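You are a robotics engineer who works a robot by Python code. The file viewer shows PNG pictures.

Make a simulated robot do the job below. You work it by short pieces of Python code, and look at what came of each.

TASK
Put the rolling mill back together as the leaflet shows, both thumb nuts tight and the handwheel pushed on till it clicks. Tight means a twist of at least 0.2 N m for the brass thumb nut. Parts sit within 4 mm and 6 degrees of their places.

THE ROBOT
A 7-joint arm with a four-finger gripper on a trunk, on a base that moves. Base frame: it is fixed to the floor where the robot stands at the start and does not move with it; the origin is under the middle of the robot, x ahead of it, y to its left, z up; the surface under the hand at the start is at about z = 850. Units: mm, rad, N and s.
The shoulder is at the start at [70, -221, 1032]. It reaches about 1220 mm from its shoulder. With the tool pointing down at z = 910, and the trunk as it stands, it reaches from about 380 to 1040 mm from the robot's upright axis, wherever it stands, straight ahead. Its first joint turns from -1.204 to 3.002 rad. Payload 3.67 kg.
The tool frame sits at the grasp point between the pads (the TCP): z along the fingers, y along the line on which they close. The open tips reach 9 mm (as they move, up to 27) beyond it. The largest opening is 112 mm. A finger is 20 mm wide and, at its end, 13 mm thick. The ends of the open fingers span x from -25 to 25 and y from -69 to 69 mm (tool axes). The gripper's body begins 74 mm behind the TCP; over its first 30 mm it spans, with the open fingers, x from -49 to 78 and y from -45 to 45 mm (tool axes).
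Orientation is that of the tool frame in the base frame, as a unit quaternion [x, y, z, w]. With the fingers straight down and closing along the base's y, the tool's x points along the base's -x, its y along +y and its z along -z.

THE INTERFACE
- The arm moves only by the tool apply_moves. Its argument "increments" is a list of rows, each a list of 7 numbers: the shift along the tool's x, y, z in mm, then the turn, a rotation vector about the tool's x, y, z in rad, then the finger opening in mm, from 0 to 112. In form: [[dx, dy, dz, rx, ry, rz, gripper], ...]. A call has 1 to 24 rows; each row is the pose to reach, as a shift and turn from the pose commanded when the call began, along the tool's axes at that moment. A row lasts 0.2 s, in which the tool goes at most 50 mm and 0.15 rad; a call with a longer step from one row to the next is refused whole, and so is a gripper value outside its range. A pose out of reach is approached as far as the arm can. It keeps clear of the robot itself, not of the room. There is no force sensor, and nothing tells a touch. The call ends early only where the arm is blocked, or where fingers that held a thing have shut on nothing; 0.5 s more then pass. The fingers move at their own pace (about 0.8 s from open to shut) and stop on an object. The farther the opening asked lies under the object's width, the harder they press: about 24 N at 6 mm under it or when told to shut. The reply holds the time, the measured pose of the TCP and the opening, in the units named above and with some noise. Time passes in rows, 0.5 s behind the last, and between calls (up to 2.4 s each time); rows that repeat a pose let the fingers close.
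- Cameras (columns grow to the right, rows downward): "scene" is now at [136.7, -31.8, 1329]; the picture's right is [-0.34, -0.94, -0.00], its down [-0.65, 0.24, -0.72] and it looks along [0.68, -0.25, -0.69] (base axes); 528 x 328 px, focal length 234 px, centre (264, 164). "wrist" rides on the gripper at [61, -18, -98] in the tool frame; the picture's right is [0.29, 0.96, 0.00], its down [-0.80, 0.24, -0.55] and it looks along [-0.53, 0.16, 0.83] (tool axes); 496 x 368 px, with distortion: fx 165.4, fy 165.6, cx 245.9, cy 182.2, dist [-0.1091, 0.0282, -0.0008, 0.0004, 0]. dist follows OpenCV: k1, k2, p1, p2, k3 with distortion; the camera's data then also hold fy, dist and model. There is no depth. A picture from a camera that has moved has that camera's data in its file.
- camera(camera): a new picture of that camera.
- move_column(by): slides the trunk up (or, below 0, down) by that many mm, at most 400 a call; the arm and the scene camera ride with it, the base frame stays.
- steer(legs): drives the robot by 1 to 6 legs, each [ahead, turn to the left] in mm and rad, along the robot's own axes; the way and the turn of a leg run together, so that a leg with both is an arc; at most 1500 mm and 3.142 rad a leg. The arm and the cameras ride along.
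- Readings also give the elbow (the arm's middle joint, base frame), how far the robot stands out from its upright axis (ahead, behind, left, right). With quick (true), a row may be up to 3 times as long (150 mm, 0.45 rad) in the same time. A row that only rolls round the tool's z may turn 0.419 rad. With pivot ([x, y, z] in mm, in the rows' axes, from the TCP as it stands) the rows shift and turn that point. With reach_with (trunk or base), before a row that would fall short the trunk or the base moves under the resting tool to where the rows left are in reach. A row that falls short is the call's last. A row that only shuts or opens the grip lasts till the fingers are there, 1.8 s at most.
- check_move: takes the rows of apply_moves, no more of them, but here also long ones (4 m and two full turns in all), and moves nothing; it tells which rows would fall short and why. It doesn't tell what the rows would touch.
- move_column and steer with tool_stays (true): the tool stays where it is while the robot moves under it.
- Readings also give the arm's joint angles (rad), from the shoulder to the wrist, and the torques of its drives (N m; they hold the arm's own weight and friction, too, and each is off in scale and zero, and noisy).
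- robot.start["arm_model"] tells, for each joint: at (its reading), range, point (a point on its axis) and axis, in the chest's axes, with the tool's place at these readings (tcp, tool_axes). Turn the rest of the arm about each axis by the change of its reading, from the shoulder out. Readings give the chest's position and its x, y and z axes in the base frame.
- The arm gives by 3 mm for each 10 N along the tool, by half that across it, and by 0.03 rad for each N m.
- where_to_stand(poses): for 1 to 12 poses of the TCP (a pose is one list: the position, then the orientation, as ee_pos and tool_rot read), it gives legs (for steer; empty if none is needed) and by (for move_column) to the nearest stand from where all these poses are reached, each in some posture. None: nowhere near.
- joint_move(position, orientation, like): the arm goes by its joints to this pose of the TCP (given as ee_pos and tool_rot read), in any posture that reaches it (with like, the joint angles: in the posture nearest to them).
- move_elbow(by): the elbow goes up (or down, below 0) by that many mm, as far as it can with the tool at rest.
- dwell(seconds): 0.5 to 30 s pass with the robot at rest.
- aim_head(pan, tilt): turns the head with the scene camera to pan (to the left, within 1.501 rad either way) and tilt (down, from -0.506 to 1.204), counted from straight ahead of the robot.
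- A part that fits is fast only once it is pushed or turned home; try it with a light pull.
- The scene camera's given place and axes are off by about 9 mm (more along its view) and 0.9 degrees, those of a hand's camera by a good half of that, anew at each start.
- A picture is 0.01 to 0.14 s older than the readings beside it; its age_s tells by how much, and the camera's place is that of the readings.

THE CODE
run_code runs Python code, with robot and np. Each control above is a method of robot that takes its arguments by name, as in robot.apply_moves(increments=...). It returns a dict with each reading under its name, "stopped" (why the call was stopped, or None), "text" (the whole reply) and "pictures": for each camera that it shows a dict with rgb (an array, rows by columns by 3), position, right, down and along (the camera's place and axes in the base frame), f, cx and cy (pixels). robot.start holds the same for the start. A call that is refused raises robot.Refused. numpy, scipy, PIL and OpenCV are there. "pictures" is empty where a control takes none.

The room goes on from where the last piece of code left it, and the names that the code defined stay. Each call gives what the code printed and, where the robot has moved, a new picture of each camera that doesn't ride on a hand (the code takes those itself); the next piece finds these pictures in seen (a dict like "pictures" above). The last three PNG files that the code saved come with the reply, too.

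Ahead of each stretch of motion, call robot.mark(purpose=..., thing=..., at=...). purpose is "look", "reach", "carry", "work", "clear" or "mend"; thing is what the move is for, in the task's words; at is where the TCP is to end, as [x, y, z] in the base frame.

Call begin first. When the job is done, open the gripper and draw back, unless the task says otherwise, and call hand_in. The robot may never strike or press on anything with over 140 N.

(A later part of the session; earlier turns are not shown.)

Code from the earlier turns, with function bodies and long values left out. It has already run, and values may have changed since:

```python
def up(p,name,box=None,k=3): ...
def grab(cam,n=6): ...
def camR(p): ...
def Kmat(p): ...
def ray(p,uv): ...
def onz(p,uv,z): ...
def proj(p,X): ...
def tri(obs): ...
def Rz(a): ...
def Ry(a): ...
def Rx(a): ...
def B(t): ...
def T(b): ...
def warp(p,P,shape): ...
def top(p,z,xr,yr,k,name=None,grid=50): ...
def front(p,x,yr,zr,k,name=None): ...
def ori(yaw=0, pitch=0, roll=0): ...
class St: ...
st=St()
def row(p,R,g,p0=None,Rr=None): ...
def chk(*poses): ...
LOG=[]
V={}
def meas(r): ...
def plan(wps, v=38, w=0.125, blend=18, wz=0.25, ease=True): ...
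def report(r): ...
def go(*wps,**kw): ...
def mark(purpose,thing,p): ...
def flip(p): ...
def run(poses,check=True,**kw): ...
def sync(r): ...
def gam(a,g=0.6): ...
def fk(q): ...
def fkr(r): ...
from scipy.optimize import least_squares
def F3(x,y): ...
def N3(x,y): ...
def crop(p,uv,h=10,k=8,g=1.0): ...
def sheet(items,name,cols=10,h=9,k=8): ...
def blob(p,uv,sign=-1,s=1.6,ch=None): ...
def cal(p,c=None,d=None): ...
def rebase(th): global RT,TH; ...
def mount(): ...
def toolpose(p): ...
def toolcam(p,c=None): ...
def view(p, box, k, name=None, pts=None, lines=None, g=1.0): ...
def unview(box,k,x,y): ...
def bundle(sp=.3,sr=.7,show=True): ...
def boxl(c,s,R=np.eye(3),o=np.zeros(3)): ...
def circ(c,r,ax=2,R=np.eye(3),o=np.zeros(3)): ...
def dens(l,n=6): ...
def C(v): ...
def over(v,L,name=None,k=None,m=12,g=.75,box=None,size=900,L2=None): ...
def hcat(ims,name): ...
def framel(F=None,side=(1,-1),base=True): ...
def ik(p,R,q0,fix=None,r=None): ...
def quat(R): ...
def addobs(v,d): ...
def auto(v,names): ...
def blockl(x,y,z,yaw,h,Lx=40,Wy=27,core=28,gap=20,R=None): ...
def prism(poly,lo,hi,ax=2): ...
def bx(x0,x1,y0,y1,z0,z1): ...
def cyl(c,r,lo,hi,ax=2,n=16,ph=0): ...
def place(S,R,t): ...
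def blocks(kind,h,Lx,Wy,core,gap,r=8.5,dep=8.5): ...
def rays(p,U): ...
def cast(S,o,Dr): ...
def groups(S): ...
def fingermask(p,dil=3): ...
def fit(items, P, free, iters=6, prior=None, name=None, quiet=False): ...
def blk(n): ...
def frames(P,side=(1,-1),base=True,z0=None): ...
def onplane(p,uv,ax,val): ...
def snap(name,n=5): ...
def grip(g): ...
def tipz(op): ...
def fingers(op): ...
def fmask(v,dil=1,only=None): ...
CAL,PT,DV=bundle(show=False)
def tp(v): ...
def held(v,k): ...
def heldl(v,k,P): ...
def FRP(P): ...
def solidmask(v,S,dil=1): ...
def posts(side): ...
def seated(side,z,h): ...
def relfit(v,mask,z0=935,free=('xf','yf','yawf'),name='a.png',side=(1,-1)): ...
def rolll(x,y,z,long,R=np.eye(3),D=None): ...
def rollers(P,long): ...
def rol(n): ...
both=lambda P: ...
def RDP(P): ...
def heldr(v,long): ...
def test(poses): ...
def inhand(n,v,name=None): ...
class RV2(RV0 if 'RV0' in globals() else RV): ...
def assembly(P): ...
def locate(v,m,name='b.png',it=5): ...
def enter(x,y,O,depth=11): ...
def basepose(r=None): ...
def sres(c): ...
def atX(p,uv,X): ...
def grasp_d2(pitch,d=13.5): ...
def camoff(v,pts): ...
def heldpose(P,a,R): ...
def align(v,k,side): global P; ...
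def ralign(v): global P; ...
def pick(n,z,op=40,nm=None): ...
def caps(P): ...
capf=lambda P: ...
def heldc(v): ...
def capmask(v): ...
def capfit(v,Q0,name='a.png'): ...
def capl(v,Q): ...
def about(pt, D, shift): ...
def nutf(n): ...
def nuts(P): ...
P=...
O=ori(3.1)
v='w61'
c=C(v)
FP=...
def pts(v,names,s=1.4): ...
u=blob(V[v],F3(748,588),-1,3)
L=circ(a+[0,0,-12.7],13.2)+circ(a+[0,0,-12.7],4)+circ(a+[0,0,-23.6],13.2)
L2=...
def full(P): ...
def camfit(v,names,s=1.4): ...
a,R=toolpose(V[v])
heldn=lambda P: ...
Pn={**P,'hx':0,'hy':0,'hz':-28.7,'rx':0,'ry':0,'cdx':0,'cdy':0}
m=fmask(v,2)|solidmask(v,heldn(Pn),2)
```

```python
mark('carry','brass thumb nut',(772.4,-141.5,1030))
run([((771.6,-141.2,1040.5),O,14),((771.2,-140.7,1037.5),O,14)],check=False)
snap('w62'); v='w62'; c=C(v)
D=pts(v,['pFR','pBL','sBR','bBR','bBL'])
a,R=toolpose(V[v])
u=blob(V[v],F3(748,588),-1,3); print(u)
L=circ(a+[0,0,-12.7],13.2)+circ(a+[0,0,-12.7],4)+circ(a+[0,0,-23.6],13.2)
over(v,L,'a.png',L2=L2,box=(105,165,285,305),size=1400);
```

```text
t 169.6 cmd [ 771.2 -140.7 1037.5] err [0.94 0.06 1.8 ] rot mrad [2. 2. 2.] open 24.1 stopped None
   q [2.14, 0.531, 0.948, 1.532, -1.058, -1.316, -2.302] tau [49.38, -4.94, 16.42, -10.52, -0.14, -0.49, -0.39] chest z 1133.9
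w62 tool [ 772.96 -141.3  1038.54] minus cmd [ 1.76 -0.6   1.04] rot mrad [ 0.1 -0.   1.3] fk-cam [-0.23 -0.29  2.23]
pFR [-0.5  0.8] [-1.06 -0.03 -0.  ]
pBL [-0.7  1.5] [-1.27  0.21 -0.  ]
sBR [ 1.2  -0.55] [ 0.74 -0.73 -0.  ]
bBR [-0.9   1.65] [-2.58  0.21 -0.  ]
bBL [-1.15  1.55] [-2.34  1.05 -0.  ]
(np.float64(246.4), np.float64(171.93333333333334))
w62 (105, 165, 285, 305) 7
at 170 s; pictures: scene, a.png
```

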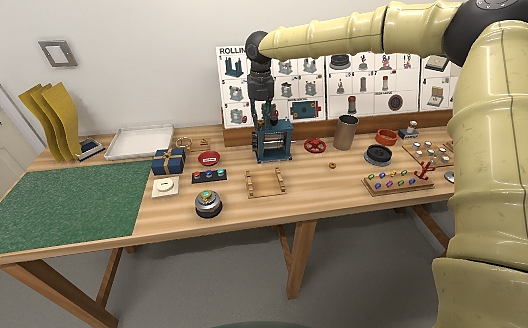

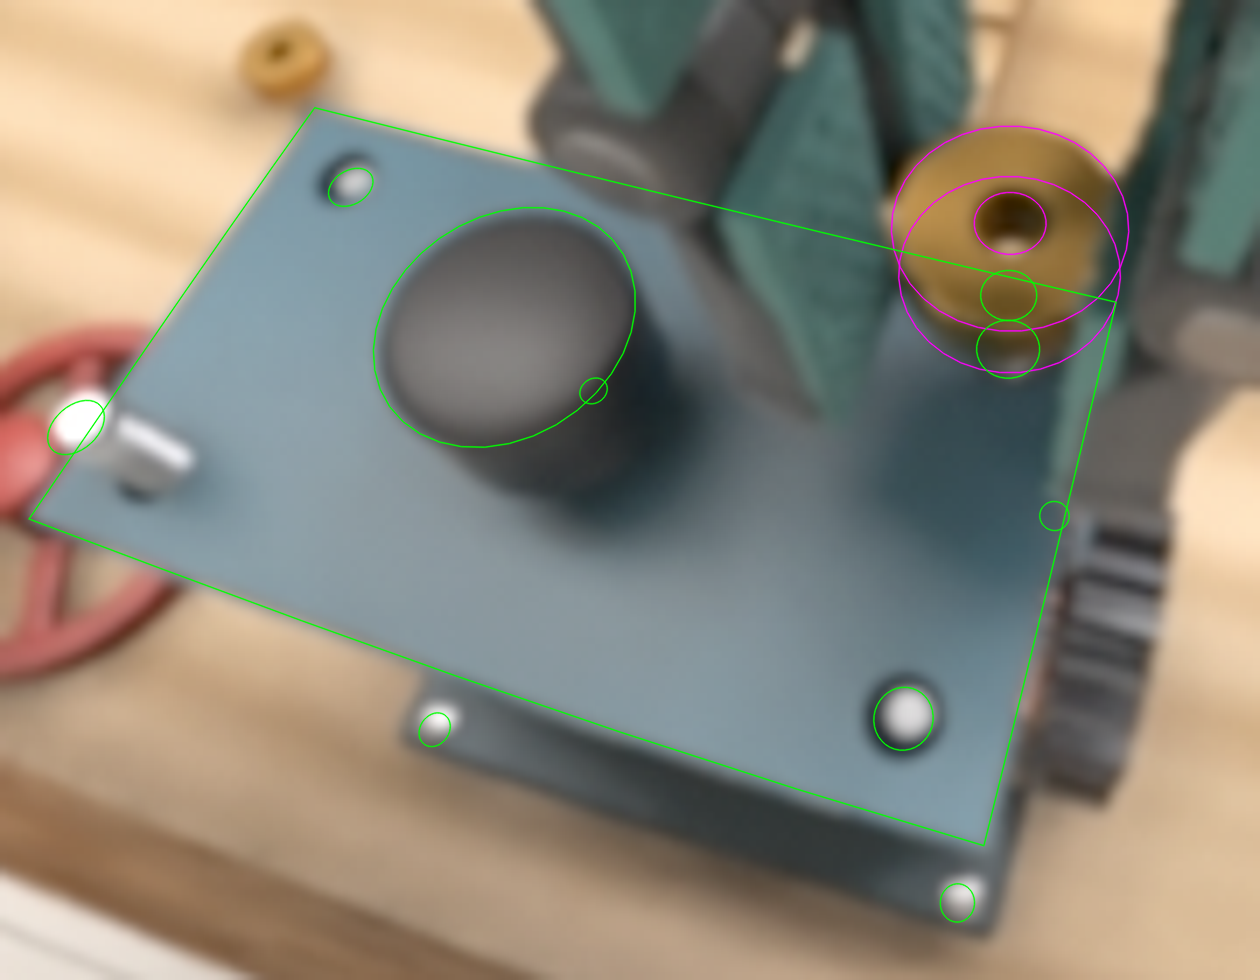

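```python
x,y=770.7,-140.7
run([((x,y,1036),O,14),((x,y,1034),O,14),((x,y,1031.5),O,14),((x,y,1029),O,14)],check=False)
snap('w63'); v='w63'; c=C(v)
D=pts(v,['pFR','pBL','sBR','bBR','bBL'])
a,R=toolpose(V[v])
u=blob(V[v],F3(748,588),-1,3); print(u)
L=circ(a+[0,0,-12.7],13.2)+circ(a+[0,0,-12.7],4)+circ(a+[0,0,-23.6],13.2)
over(v,L,'a.png',L2=L2,box=(105,165,285,305),size=1400);
```

```text
t 170.7 cmd [ 770.7 -140.7 1029. ] err [ 0.16 -0.51  1.2 ] rot mrad [0. 0. 2.] open 24.1 stopped None
   q [2.135, 0.532, 0.941, 1.541, -1.063, -1.302, -2.295] tau [50.77, -5.07, 15.13, -8.94, -0.21, -0.5, -0.39] chest z 1133.9
w63 tool [ 772.03 -141.68 1028.6 ] minus cmd [ 1.33 -0.98 -0.4 ] rot mrad [0.2 1.1 2.5] fk-cam [-0.58  0.23  3.2 ]
pFR [-0.25  0.45] [-0.57 -0.07 -0.  ]
pBL [ 0.55 -0.35] [ 0.35 -0.33 -0.  ]
sBR [ 1.6 -0.3] [ 0.62 -1.17 -0.  ]
bBR [-0.8   1.75] [-2.57 -0.04 -0.  ]
bBL [-0.75  2.  ] [-2.64  0.32 -0.  ]
(np.float64(246.55), np.float64(171.18333333333334))
w63 (105, 165, 285, 305) 7
at 171 s; pictures: scene, a.png
```

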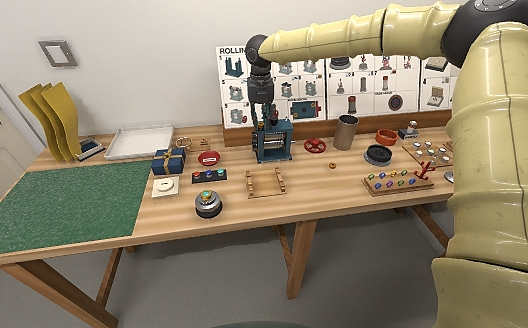

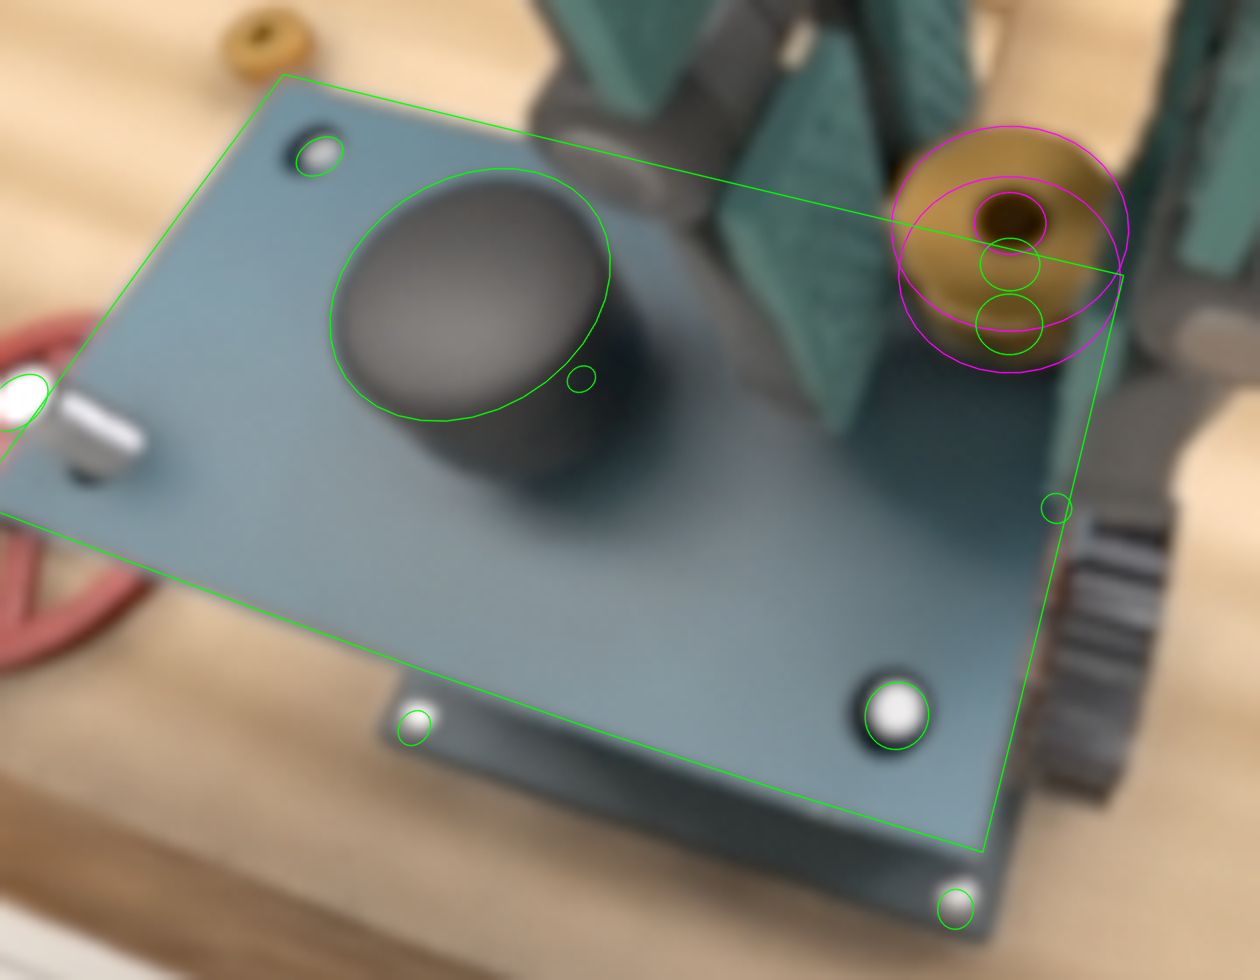

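```python
run([((x,y,1026.5),O,14),((x,y,1024),O,14),((x,y,1022),O,14)],check=False)
def look(v,names=('pFR','pBL','bBR','bBL'),box=(105,165,285,305),f='a.png'):
    snap(v); c=C(v)
    if names: D=pts(v,list(names))
    a,R=toolpose(V[v]); print('fk',fkr(st.last)[0])
    u=blob(V[v],F3(748,588),-1,3); print(u)
    L=circ(a+[0,0,-12.7],13.2)+circ(a+[0,0,-12.7],4)
    over(v,L,f,L2=L2,box=box,size=1400)
look('w64')
```

```text
t 171.6 cmd [ 770.7 -140.7 1022. ] err [ 1.02 -0.84  2.4 ] rot mrad [2. 0. 0.] open 24.1 stopped None
   q [2.129, 0.531, 0.937, 1.543, -1.066, -1.293, -2.293] tau [44.52, -6.86, 12.49, -6.67, 0.2, -0.87, -0.43] chest z 1134.0
w64 tool [ 771.83 -141.04 1024.56] minus cmd [ 1.13 -0.34  2.56] rot mrad [ 0.9 -1.1 -0.2] fk-cam [-0.38  0.03  0.82]
pFR [-0.4  1.6] [-1.85 -0.77 -0.  ]
pBL [-0.1   0.15] [-0.12  0.04 -0.  ]
bBR [-0.85  2.4 ] [-3.37 -0.42 -0.  ]
bBL [-1.05  2.35] [-3.12  0.6  -0.  ]
fk [ 771.45 -141.01 1025.39]
(np.float64(247.5), np.float64(172.83333333333334))
w64 (105, 165, 285, 305) 7
at 172 s; pictures: scene, a.png
```

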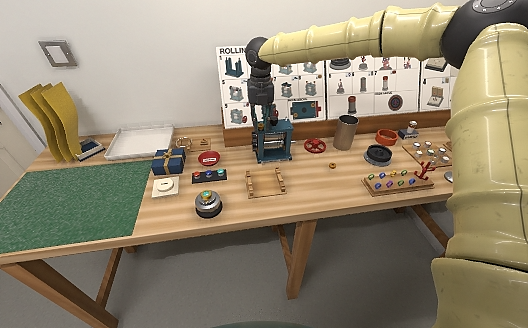

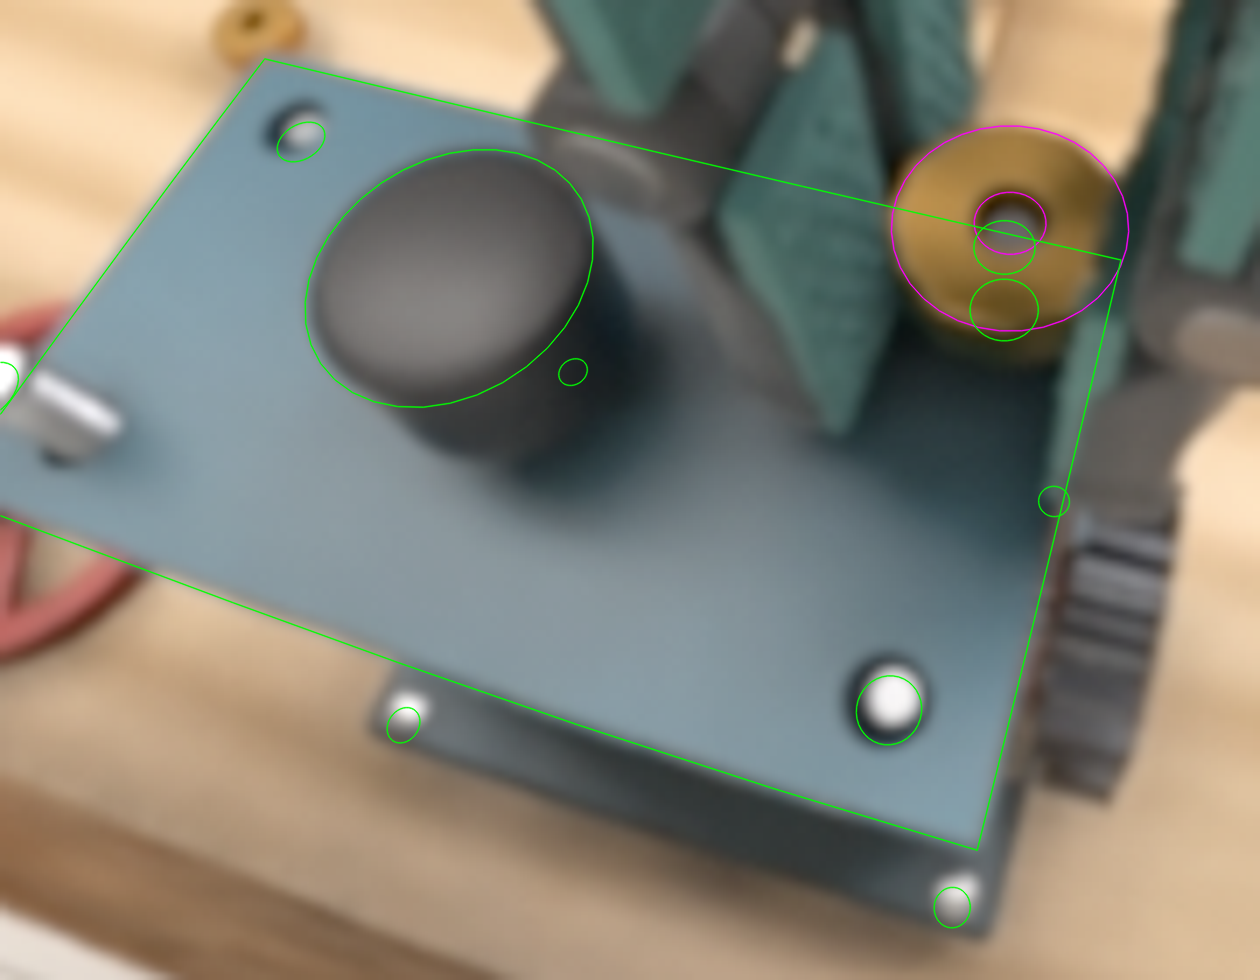

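```python
mark('work','brass thumb nut',(772.4,-141.5,1021))
st.yaw=3.1
def spin(d,dz=0,g=None,step=.3,xy=None):
    n=int(np.ceil(abs(d)/step-1e-6)); g=st.g if g is None else g; p0=st.p.copy(); p1=p0+[0,0,dz]
    if xy is not None: p1[:2]=xy
    rows=[(p0+(p1-p0)*(i+1)/n,ori(st.yaw-d*(i+1)/n),g) for i in range(n)]
    inc=[[*row(*a)[:3],0.,0.,float(d*(i+1)/n),float(g)] for i,a in enumerate(rows)]
    r=robot.apply_moves(increments=inc); st.p,st.R,st.g=rows[-1][0],rows[-1][1],g; st.yaw-=d; report(r)
    if r['stopped'] or 'out of reach' in r['text']: print(r['text']); raise RuntimeError('stopped')
    return r
try: r=spin(2.4,-0.8)
except robot.Refused as e:
    print('refused',e); r=spin(2.4)
print(r['text'])
snap('w65'); view(V['w65'],(0,0,496,368),3,'a.png'); print(fkr(st.last)[0])
```

```text
t 173.6 cmd [ 770.7 -140.7 1021.2] err [ 1.48 -0.03  3.  ] rot mrad [-2. -1.  1.] open 23.4 stopped None
   q [2.33, 0.328, 0.546, 1.543, -0.707, -1.065, -0.096] tau [44.58, -3.53, 9.78, -8.95, 0.39, -0.81, -0.53] chest z 1134.3
clock: 173.6
ee_pos: [677.5, -396.3, 1024.2]
tool_rot: [-0.175, 0.984, -0.001, 0.0]
opening: 23.4
joint angles: [2.33, 0.328, 0.546, 1.543, -0.707, -1.065, -0.096]
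joint torques: [44.58, -3.53, 9.78, -8.95, 0.39, -0.81, -0.53]
elbow: [255.0, -481.8, 1452.3]
joints allow a turn about the tool's z of: [3.491, -3.142]
trunk travel left (down, up): [-582.0, 258.0]
robot x, y, heading: [-56.0, 11.9, -0.328]
stands out: [894.0, 280.0, 300.0, 463.0]
chest position: [-56.8, 14.6, 1134.3]
chest axes: [[0.9464, -0.323, -0.0001], [0.323, 0.9464, -0.0001], [0.0001, 0.0001, 1.0]]
head pan, tilt: [-0.201, 0.702]
w65 tool [ 772.48 -141.03 1022.33] minus cmd [ 1.78 -0.33  1.13] rot mrad [-1.5  1.   1.4] fk-cam [-1.12 -0.14  1.87]
[ 771.36 -141.17 1024.19]
at 174 s; pictures: scene, a.png
```

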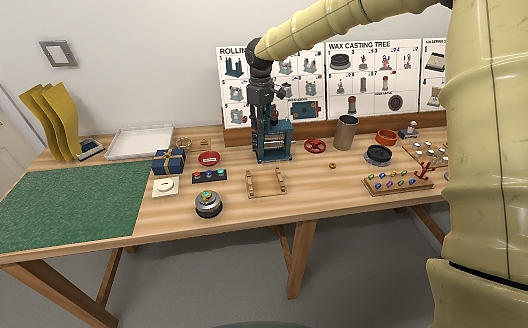

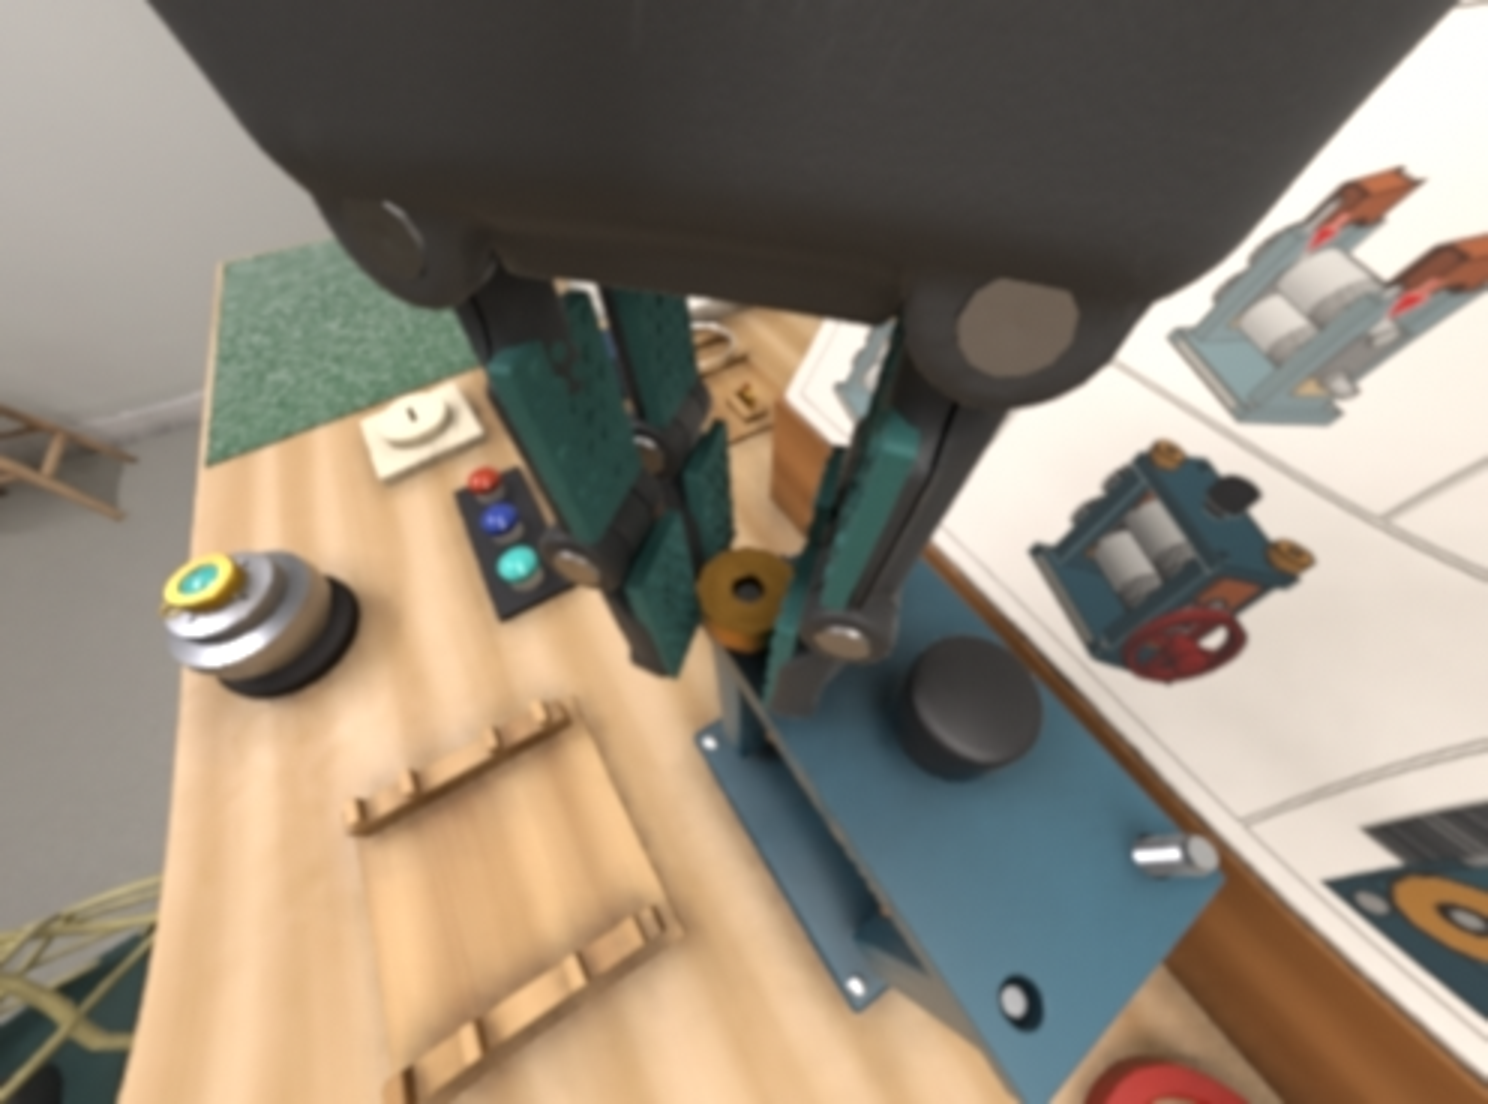

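```python
r=spin(3.2,-1.0,step=.32)
print([l for l in r['text'].split('\n') if 'allow' in l])
snap('w66'); view(V['w66'],(0,0,496,368),3,'a.png'); print(fkr(st.last)[0])
hcat([view(V[v],(222,172,278,228),8,g=.7) for v in ('w64','w65','w66')],'b.png')
```

```text
t 175.9 cmd [ 770.7 -140.7 1020.2] err [0.4 0.  3.1] rot mrad [ 0. -4. -1.] open 23.4 stopped None
   q [2.454, -0.204, -0.093, 1.546, 0.274, -0.925, 2.414] tau [45.2, 5.34, -2.79, -13.19, 0.29, -1.07, -0.65] chest z 1133.3
["joints allow a turn about the tool's z of: [0.349, -6.283]"]
w66 tool [ 771.55 -140.28 1020.76] minus cmd [0.85 0.42 0.56] rot mrad [ 1.5 -2.6  0.1] fk-cam [ 0.48 -1.21  2.98]
[ 772.03 -141.48 1023.74]
at 176 s; pictures: scene, a.png, b.png
```

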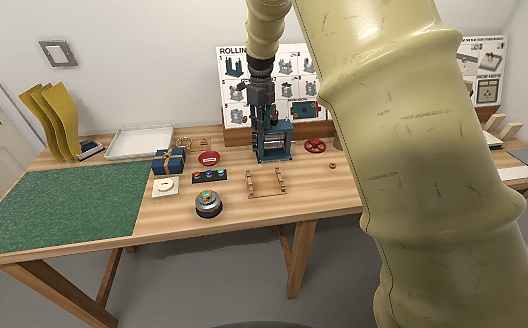

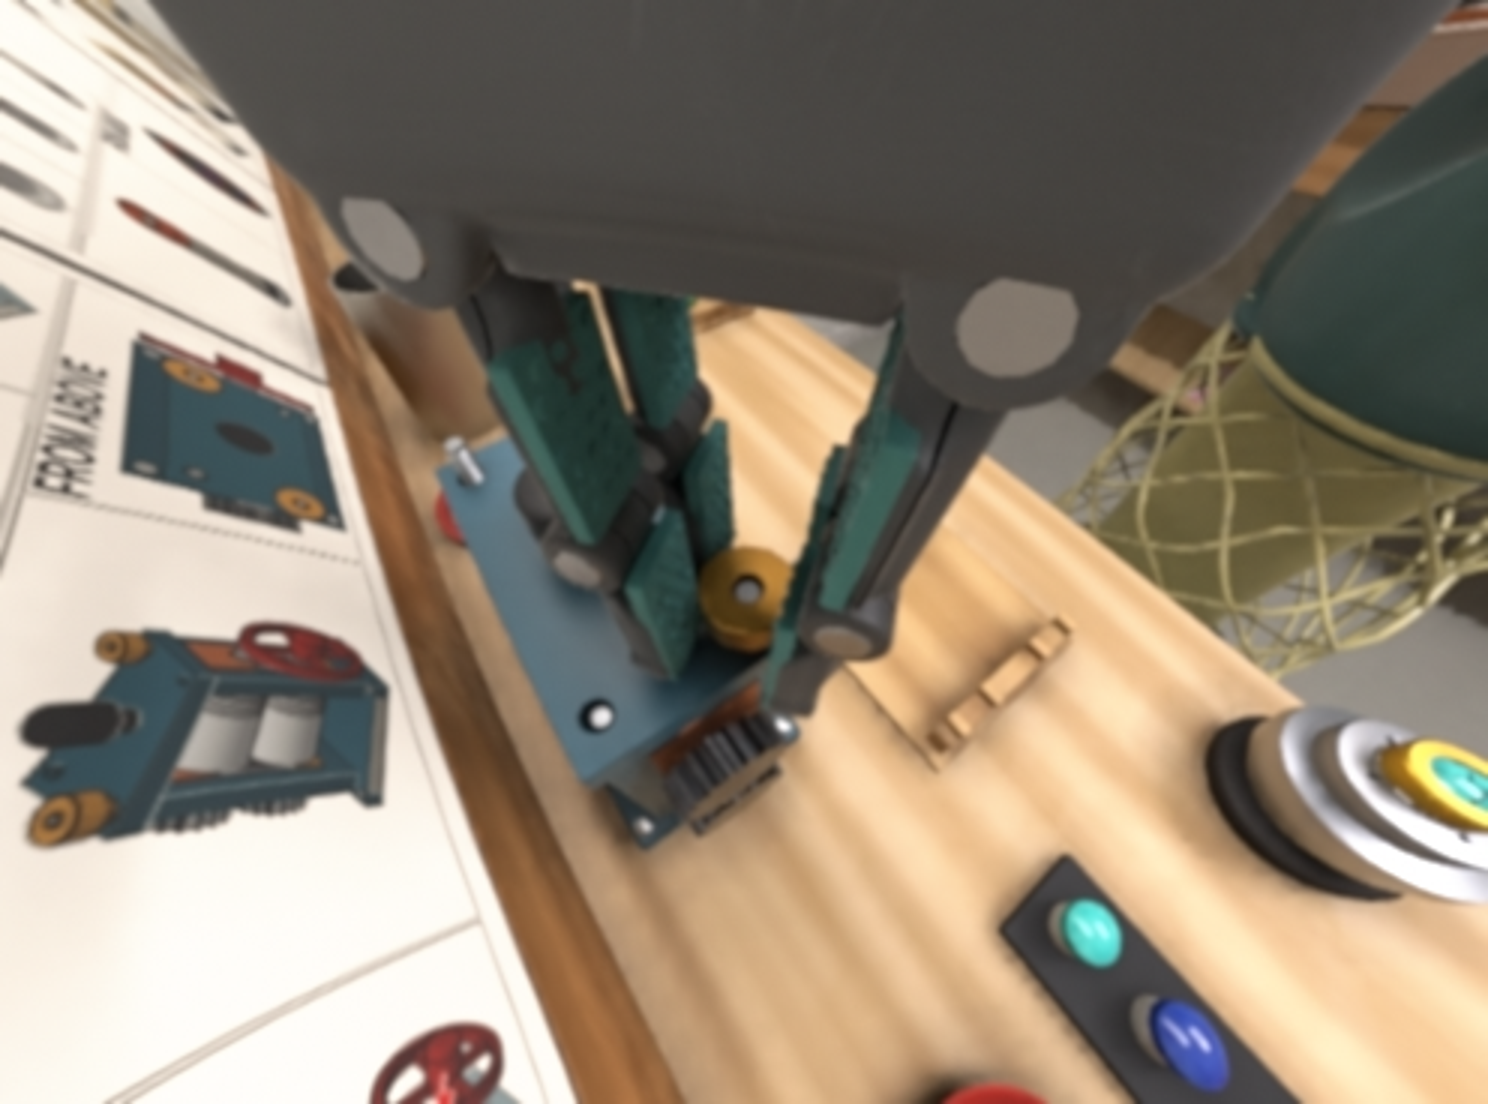

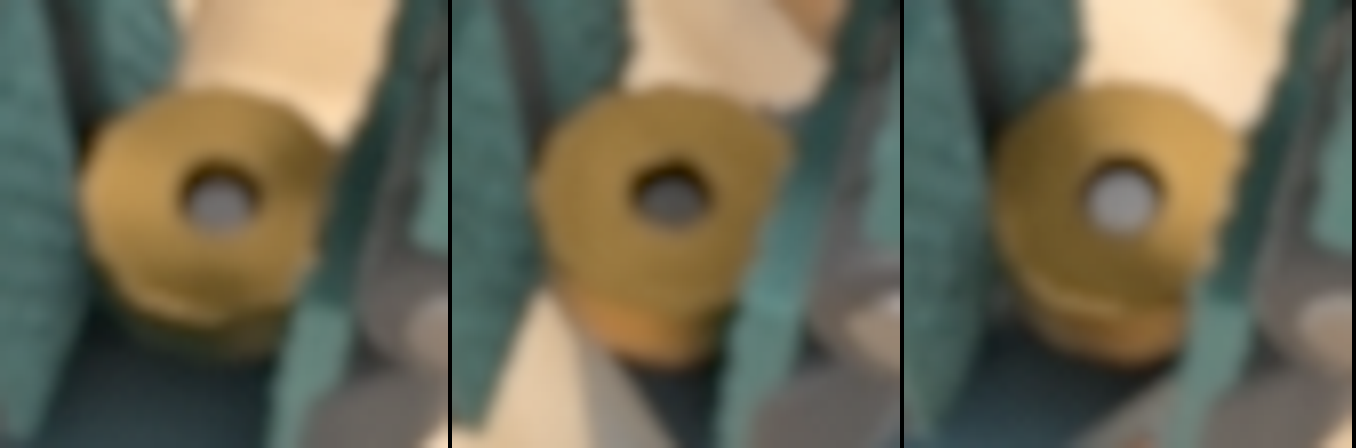

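```python
r=robot.camera(camera='wrist'); print([k for k in r]); print(r['text'])
prev=None
for p,R,g,r in LOG[-45:]:
    q=r['joint angles']; print(r['clock'],'q7',q[6],'dq7',None if prev is None else round(q[6]-prev,3),'tau7',r['joint torques'][6],'open',r['opening']); prev=q[6]
print(robot.start['arm_model'])
```

```text
['stopped', 'text', 'taken', 'pictures']
taken
107.2 q7 0.949 dq7 None tau7 -0.65 open 25.9
108.5 q7 1.011 dq7 0.062 tau7 -0.48 open 25.9
109.3 q7 1.019 dq7 0.008 tau7 -0.45 open 25.9
110.0 q7 1.007 dq7 -0.012 tau7 -0.43 open 39.8
113.6 q7 1.864 dq7 0.857 tau7 -0.15 open 52.1
114.9 q7 1.887 dq7 0.023 tau7 -0.25 open 52.1
115.4 q7 1.887 dq7 0.0 tau7 -0.28 open 41.5
119.3 q7 1.745 dq7 -0.142 tau7 -0.63 open 41.5
120.5 q7 1.745 dq7 0.0 tau7 -0.33 open 41.5
121.6 q7 1.744 dq7 -0.001 tau7 -0.5 open 41.5
122.4 q7 1.745 dq7 0.001 tau7 -0.26 open 52.1
123.7 q7 1.74 dq7 -0.005 tau7 -0.58 open 52.1
127.7 q7 0.894 dq7 -0.846 tau7 -0.48 open 42.3
129.1 q7 0.918 dq7 0.024 tau7 -0.42 open 38.8
130.3 q7 0.92 dq7 0.002 tau7 -0.34 open 25.9
133.2 q7 0.532 dq7 -0.388 tau7 -0.31 open 25.9
134.4 q7 0.534 dq7 0.002 tau7 -0.32 open 25.9
135.6 q7 0.538 dq7 0.004 tau7 -0.22 open 25.9
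136.2 q7 0.538 dq7 0.0 tau7 -0.32 open 40.2
139.3 q7 0.459 dq7 -0.079 tau7 -0.28 open 40.2
140.7 q7 0.501 dq7 0.042 tau7 -0.3 open 40.2
141.8 q7 0.497 dq7 -0.004 tau7 -0.3 open 26.3
144.6 q7 0.431 dq7 -0.066 tau7 -0.3 open 26.3
145.1 q7 0.428 dq7 -0.003 tau7 -0.37 open 26.3
146.4 q7 0.424 dq7 -0.004 tau7 -0.35 open 26.3
147.6 q7 0.428 dq7 0.004 tau7 -0.43 open 26.3
148.4 q7 0.426 dq7 -0.002 tau7 -0.47 open 40.1
150.6 q7 0.546 dq7 0.12 tau7 -0.38 open 46.1
151.9 q7 0.59 dq7 0.044 tau7 -0.37 open 42.4
152.7 q7 0.59 dq7 0.0 tau7 -0.25 open 28.4
156.1 q7 0.468 dq7 -0.122 tau7 -0.38 open 28.4
156.7 q7 0.489 dq7 0.021 tau7 -0.52 open 28.4
158.1 q7 0.489 dq7 0.0 tau7 -0.53 open 28.4
159.3 q7 0.494 dq7 0.005 tau7 -0.2 open 28.4
160.1 q7 0.506 dq7 0.012 tau7 -0.36 open 28.4
160.7 q7 0.506 dq7 0.0 tau7 -0.38 open 44.0
164.2 q7 -0.958 dq7 -1.464 tau7 -0.26 open 37.7
165.4 q7 -0.939 dq7 0.019 tau7 -0.3 open 37.7
165.9 q7 -0.941 dq7 -0.002 tau7 -0.25 open 24.1
168.9 q7 -2.307 dq7 -1.366 tau7 -0.3 open 24.1
169.6 q7 -2.302 dq7 0.005 tau7 -0.39 open 24.1
170.7 q7 -2.295 dq7 0.007 tau7 -0.39 open 24.1
171.6 q7 -2.293 dq7 0.002 tau7 -0.43 open 24.1
173.6 q7 -0.096 dq7 2.197 tau7 -0.53 open 23.4
175.9 q7 2.414 dq7 2.51 tau7 -0.65 open 23.4
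{'at': [2.92657, 0.04887, -0.10053, 1.74603, -0.02862, -1.17653, -0.09774], 'range': [[-1.15192, 2.96706], [-0.40143, 2.56563], [-2.56563, 2.56563], [0.03491, 2.51327], [-2.86234, 2.86234], [-2.00713, 2.00713], [-3.00197, 3.00197]], 'point': [[69.9, -135.8, 0.1], [69.9, -221.1, 0.2], [103.1, -228.7, 152.4], [216.1, -250.1, 499.7], [371.2, -266.3, 474.5], [671.1, -295.8, 349.2], [671.1, -295.9, 294.2]], 'axis': [[0.0, -1.0, 0.0003], [0.977, -0.0001, -0.2133], [0.213, -0.0486, 0.9758], [0.1085, 0.9938, 0.0258], [0.919, -0.0903, -0.3837], [-0.0976, -0.9952, 0.0006], [0.0003, -0.0006, -1.0]], 'slides': [False, False, False, False, False, False, False], 'tcp': [671.2, -296.0, 127.7], 'tool_axes': [[-1.0, 0.0, -0.0003], [0.0, 1.0, -0.0006], [0.0003, -0.0006, -1.0]]}
at 176 s; pictures: none, as the robot has not moved
```

```python
def rewind(d,g=31,gc=14,step=.4):
    n=int(np.ceil(abs(d)/step-1e-6))
    inc=[[0,0,0,0,0,0,g]]+[[0,0,0,0,0,-float(d*(i+1)/n),g] for i in range(n)]
    if gc is not None: inc+=[[0,0,0,0,0,-float(d),gc]]
    r=robot.apply_moves(increments=inc); st.yaw+=d; st.R=ori(st.yaw); st.g=inc[-1][6]; report(r)
    if r['stopped'] or 'out of reach' in r['text']: print(r['text']); raise RuntimeError('stopped')
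    return r
r=rewind(5.6); print([l for l in r['text'].split('\n') if 'allow' in l])
snap('w67')
r=spin(1.8,-0.6)
snap('w68'); view(V['w68'],(0,0,496,368),3,'a.png'); print(fkr(st.last)[0])
hcat([view(V[v],(222,172,278,228),6,g=.7) for v in ('w64','w66','w67','w68')],'b.png')
```

```text
t 180.0 cmd [ 770.7 -140.7 1020.2] err [ 0.78 -0.18  2.  ] rot mrad [ 3. -4.  0.] open 23.4 stopped None
   q [2.124, 0.534, 0.941, 1.548, -1.075, -1.29, -2.29] tau [47.88, -6.09, 14.24, -7.52, 0.15, -0.63, -0.26] chest z 1133.3
["joints allow a turn about the tool's z of: [5.934, -0.698]"]
w67 tool [ 771.   -141.27 1020.77] minus cmd [ 0.3  -0.57  0.57] rot mrad [ 1.4 -2.5  1.8] fk-cam [0.44 1.48 0.73]
t 181.6 cmd [ 770.7 -140.7 1019.6] err [ 1.06 -0.08  2.2 ] rot mrad [ 3. -3. -4.] open 23.4 stopped None
   q [2.279, 0.4, 0.658, 1.546, -0.829, -1.119, -0.614] tau [45.02, -4.96, 9.51, -9.94, 0.1, -0.92, -0.39] chest z 1133.0
w68 tool [ 771.32 -141.92 1020.63] minus cmd [ 0.62 -1.22  1.03] rot mrad [ 1.5 -2.3 -3.7] fk-cam [1.23 2.1  1.52]
[ 772.55 -139.82 1022.15]
at 182 s; pictures: scene, a.png, b.png
```

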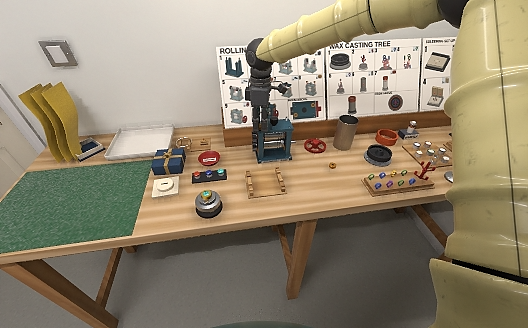

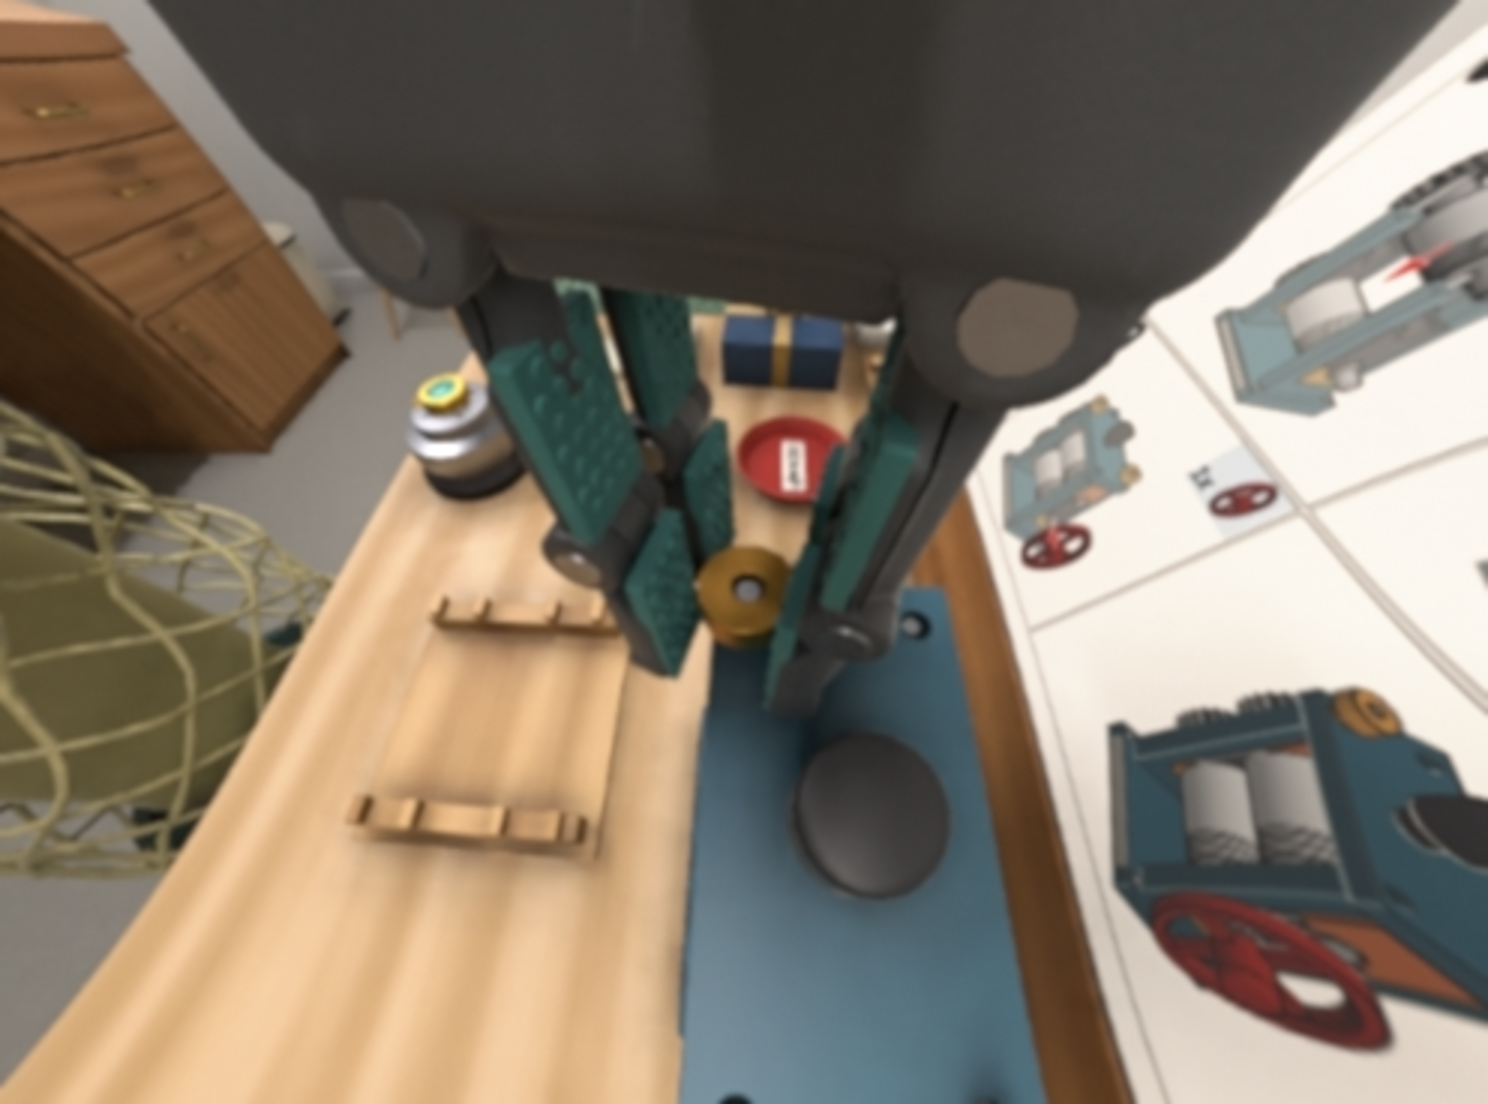

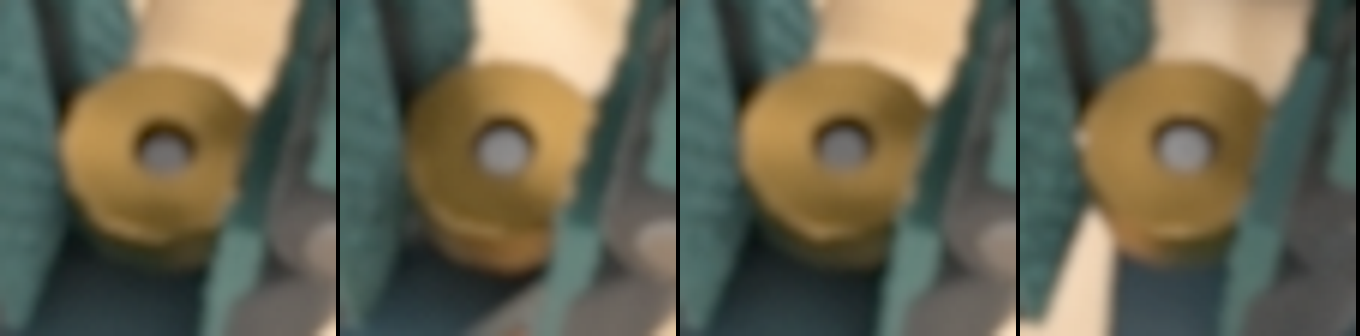

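```python
r=spin(1.9,-0.3,step=.32); snap('w69'); names=['w67','w68','w69']
if r['joint torques'][6]<-0.1:
    r=spin(1.9,-0.3,step=.32); snap('w70'); names.append('w70')
view(V[names[-1]],(0,0,496,368),3,'a.png'); print(fkr(st.last)[0],st.yaw)
hcat([view(V[v],(222,172,278,228),6,g=.7) for v in names],'b.png')
```

```text
t 183.4 cmd [ 770.7 -140.7 1019.3] err [ 0.54 -0.37  1.9 ] rot mrad [-1. -6. -5.] open 23.4 stopped None
   q [2.414, 0.147, 0.305, 1.548, -0.389, -0.941, 1.0] tau [46.48, -0.29, 4.93, -12.24, -0.02, -0.99, -0.36] chest z 1133.9
w69 tool [ 772.24 -140.9  1020.76] minus cmd [ 1.54 -0.2   1.46] rot mrad [-0.4 -6.8 -4.3] fk-cam [-0.34  0.8   0.67]
t 185.0 cmd [ 770.7 -140.7 1019. ] err [ 0.63 -0.34  1.9 ] rot mrad [-4. -2. -6.] open 23.4 stopped None
   q [2.452, -0.194, -0.079, 1.546, 0.25, -0.92, 2.436] tau [46.61, 4.17, -2.95, -13.07, 0.25, -0.9, -0.48] chest z 1133.3
w70 tool [ 771.23 -141.78 1019.57] minus cmd [ 0.53 -1.08  0.57] rot mrad [-2.6 -2.7 -5.2] fk-cam [0.68 1.21 1.57]
[ 771.92 -140.57 1021.14] -2.5
at 185 s; pictures: scene, a.png, b.png
```

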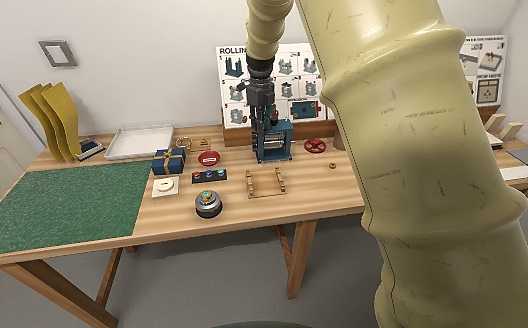

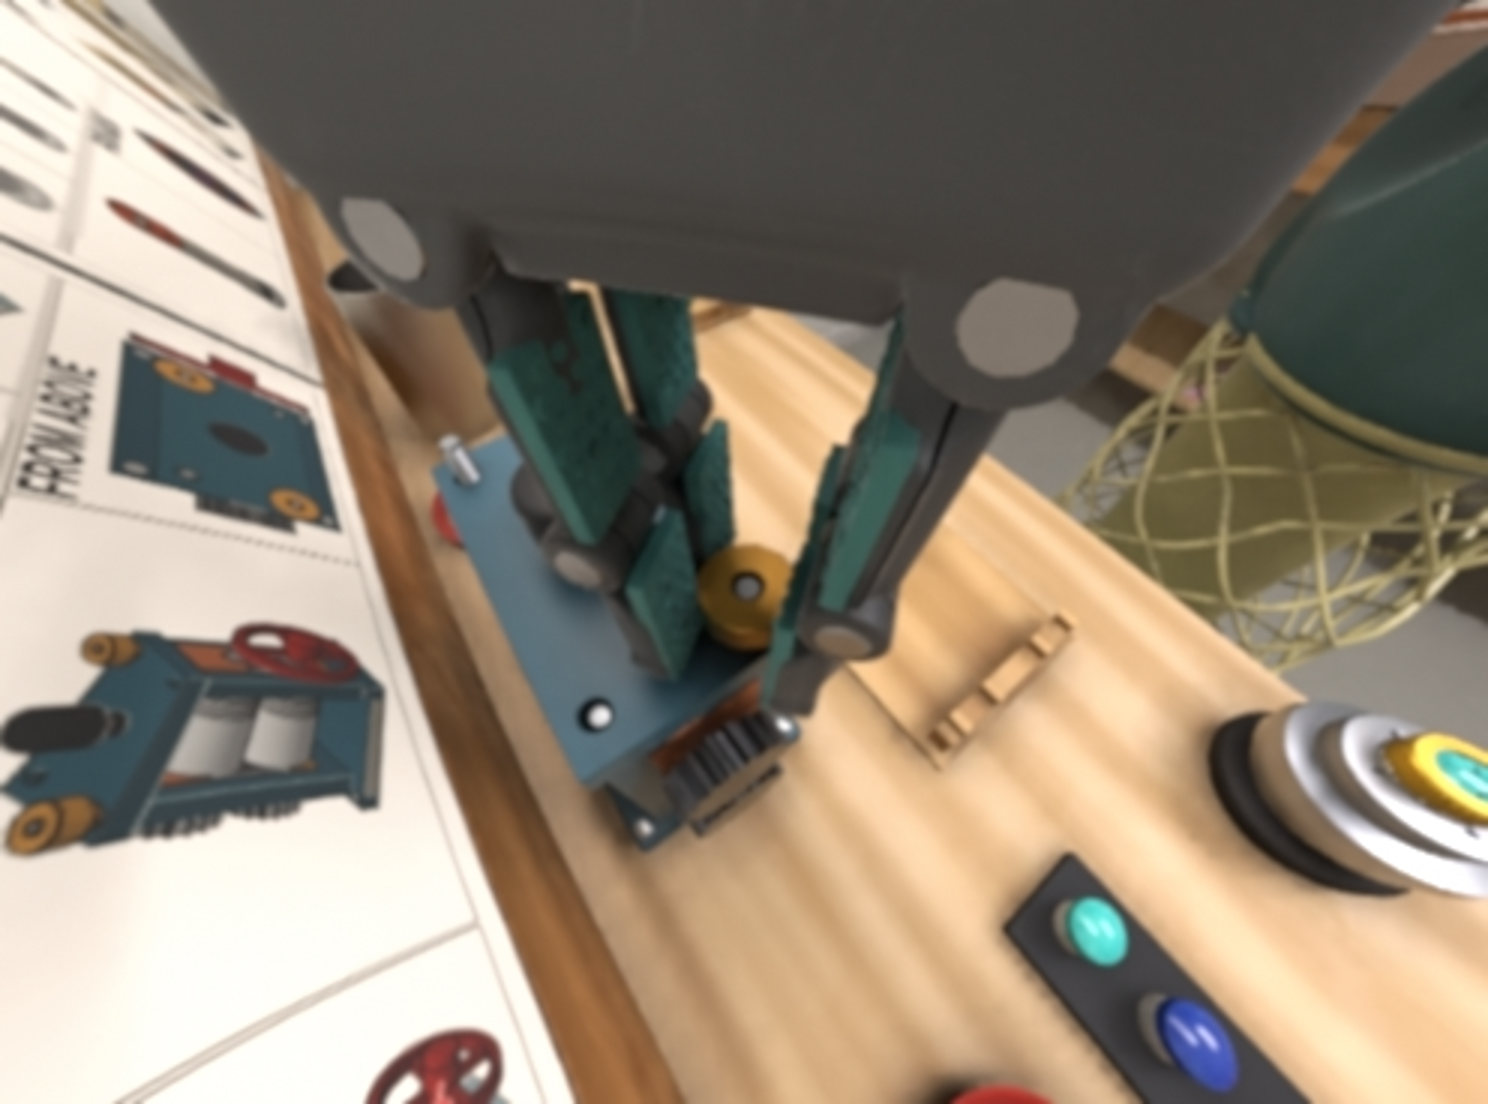

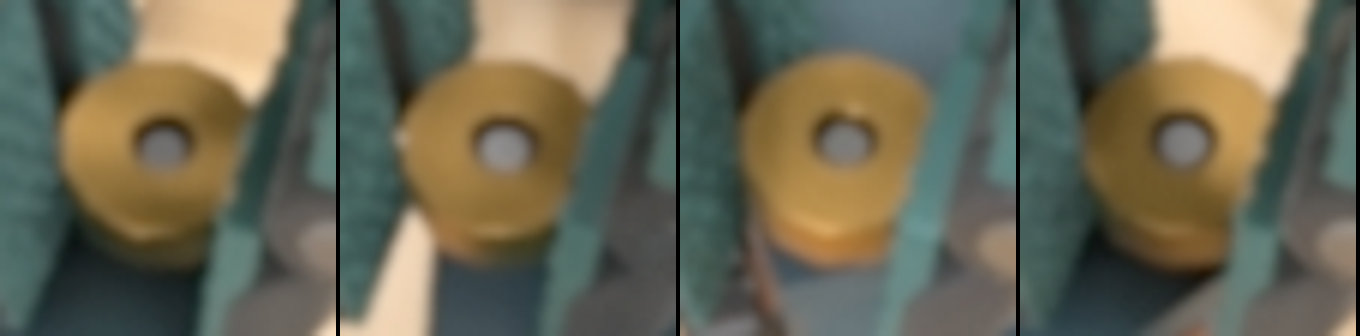

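```python
r=rewind(5.6); snap('w71'); names=['w71']
for i in range(2):
    r=spin(1.2,-0.15,step=.3); n='w%d'%(72+i); snap(n); names.append(n)
    if r['joint torques'][6]>-0.1: break
view(V[names[-1]],(0,0,496,368),3,'a.png'); print(fkr(st.last)[0],st.yaw)
hcat([view(V[v],(222,172,278,228),6,g=.7) for v in ['w67']+names],'b.png')
```

```text
t 189.2 cmd [ 770.7 -140.7 1019. ] err [ 0.44 -0.41  1.8 ] rot mrad [ 1. -4. -2.] open 23.4 stopped None
   q [2.117, 0.538, 0.953, 1.548, -1.086, -1.297, -2.281] tau [49.97, -7.67, 16.0, -7.03, 0.08, -0.24, -0.35] chest z 1131.9
w71 tool [ 771.07 -142.67 1019.75] minus cmd [ 0.37 -1.97  0.75] rot mrad [ 1.1 -4.4 -2.1] fk-cam [0.32 2.77 0.43]
t 190.4 cmd [ 770.7  -140.7  1018.85] err [0.89 0.71 1.65] rot mrad [-2. -4. -3.] open 23.4 stopped None
   q [2.222, 0.457, 0.768, 1.546, -0.935, -1.187, -1.154] tau [49.17, -6.79, 15.02, -8.88, 0.37, -0.43, -0.22] chest z 1131.6
w72 tool [ 771.52 -140.45 1020.09] minus cmd [0.82 0.25 1.24] rot mrad [-2.  -1.3 -2.3] fk-cam [ 0.24  1.06 -0.  ]
t 191.9 cmd [ 770.7 -140.7 1018.7] err [1.01 0.65 1.4 ] rot mrad [-1. -3. -9.] open 23.4 stopped None
   q [2.318, 0.344, 0.569, 1.546, -0.737, -1.068, -0.065] tau [45.27, -5.38, 11.59, -8.66, 0.62, -0.61, -0.56] chest z 1134.7
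w73 tool [ 772.52 -141.59 1019.72] minus cmd [ 1.82 -0.89  1.02] rot mrad [-0.6 -3.1 -9.9] fk-cam [-0.07  1.46  2.31]
[ 772.44 -140.13 1022.03] 0.6999999999999997
at 192 s; pictures: scene, a.png, b.png
```

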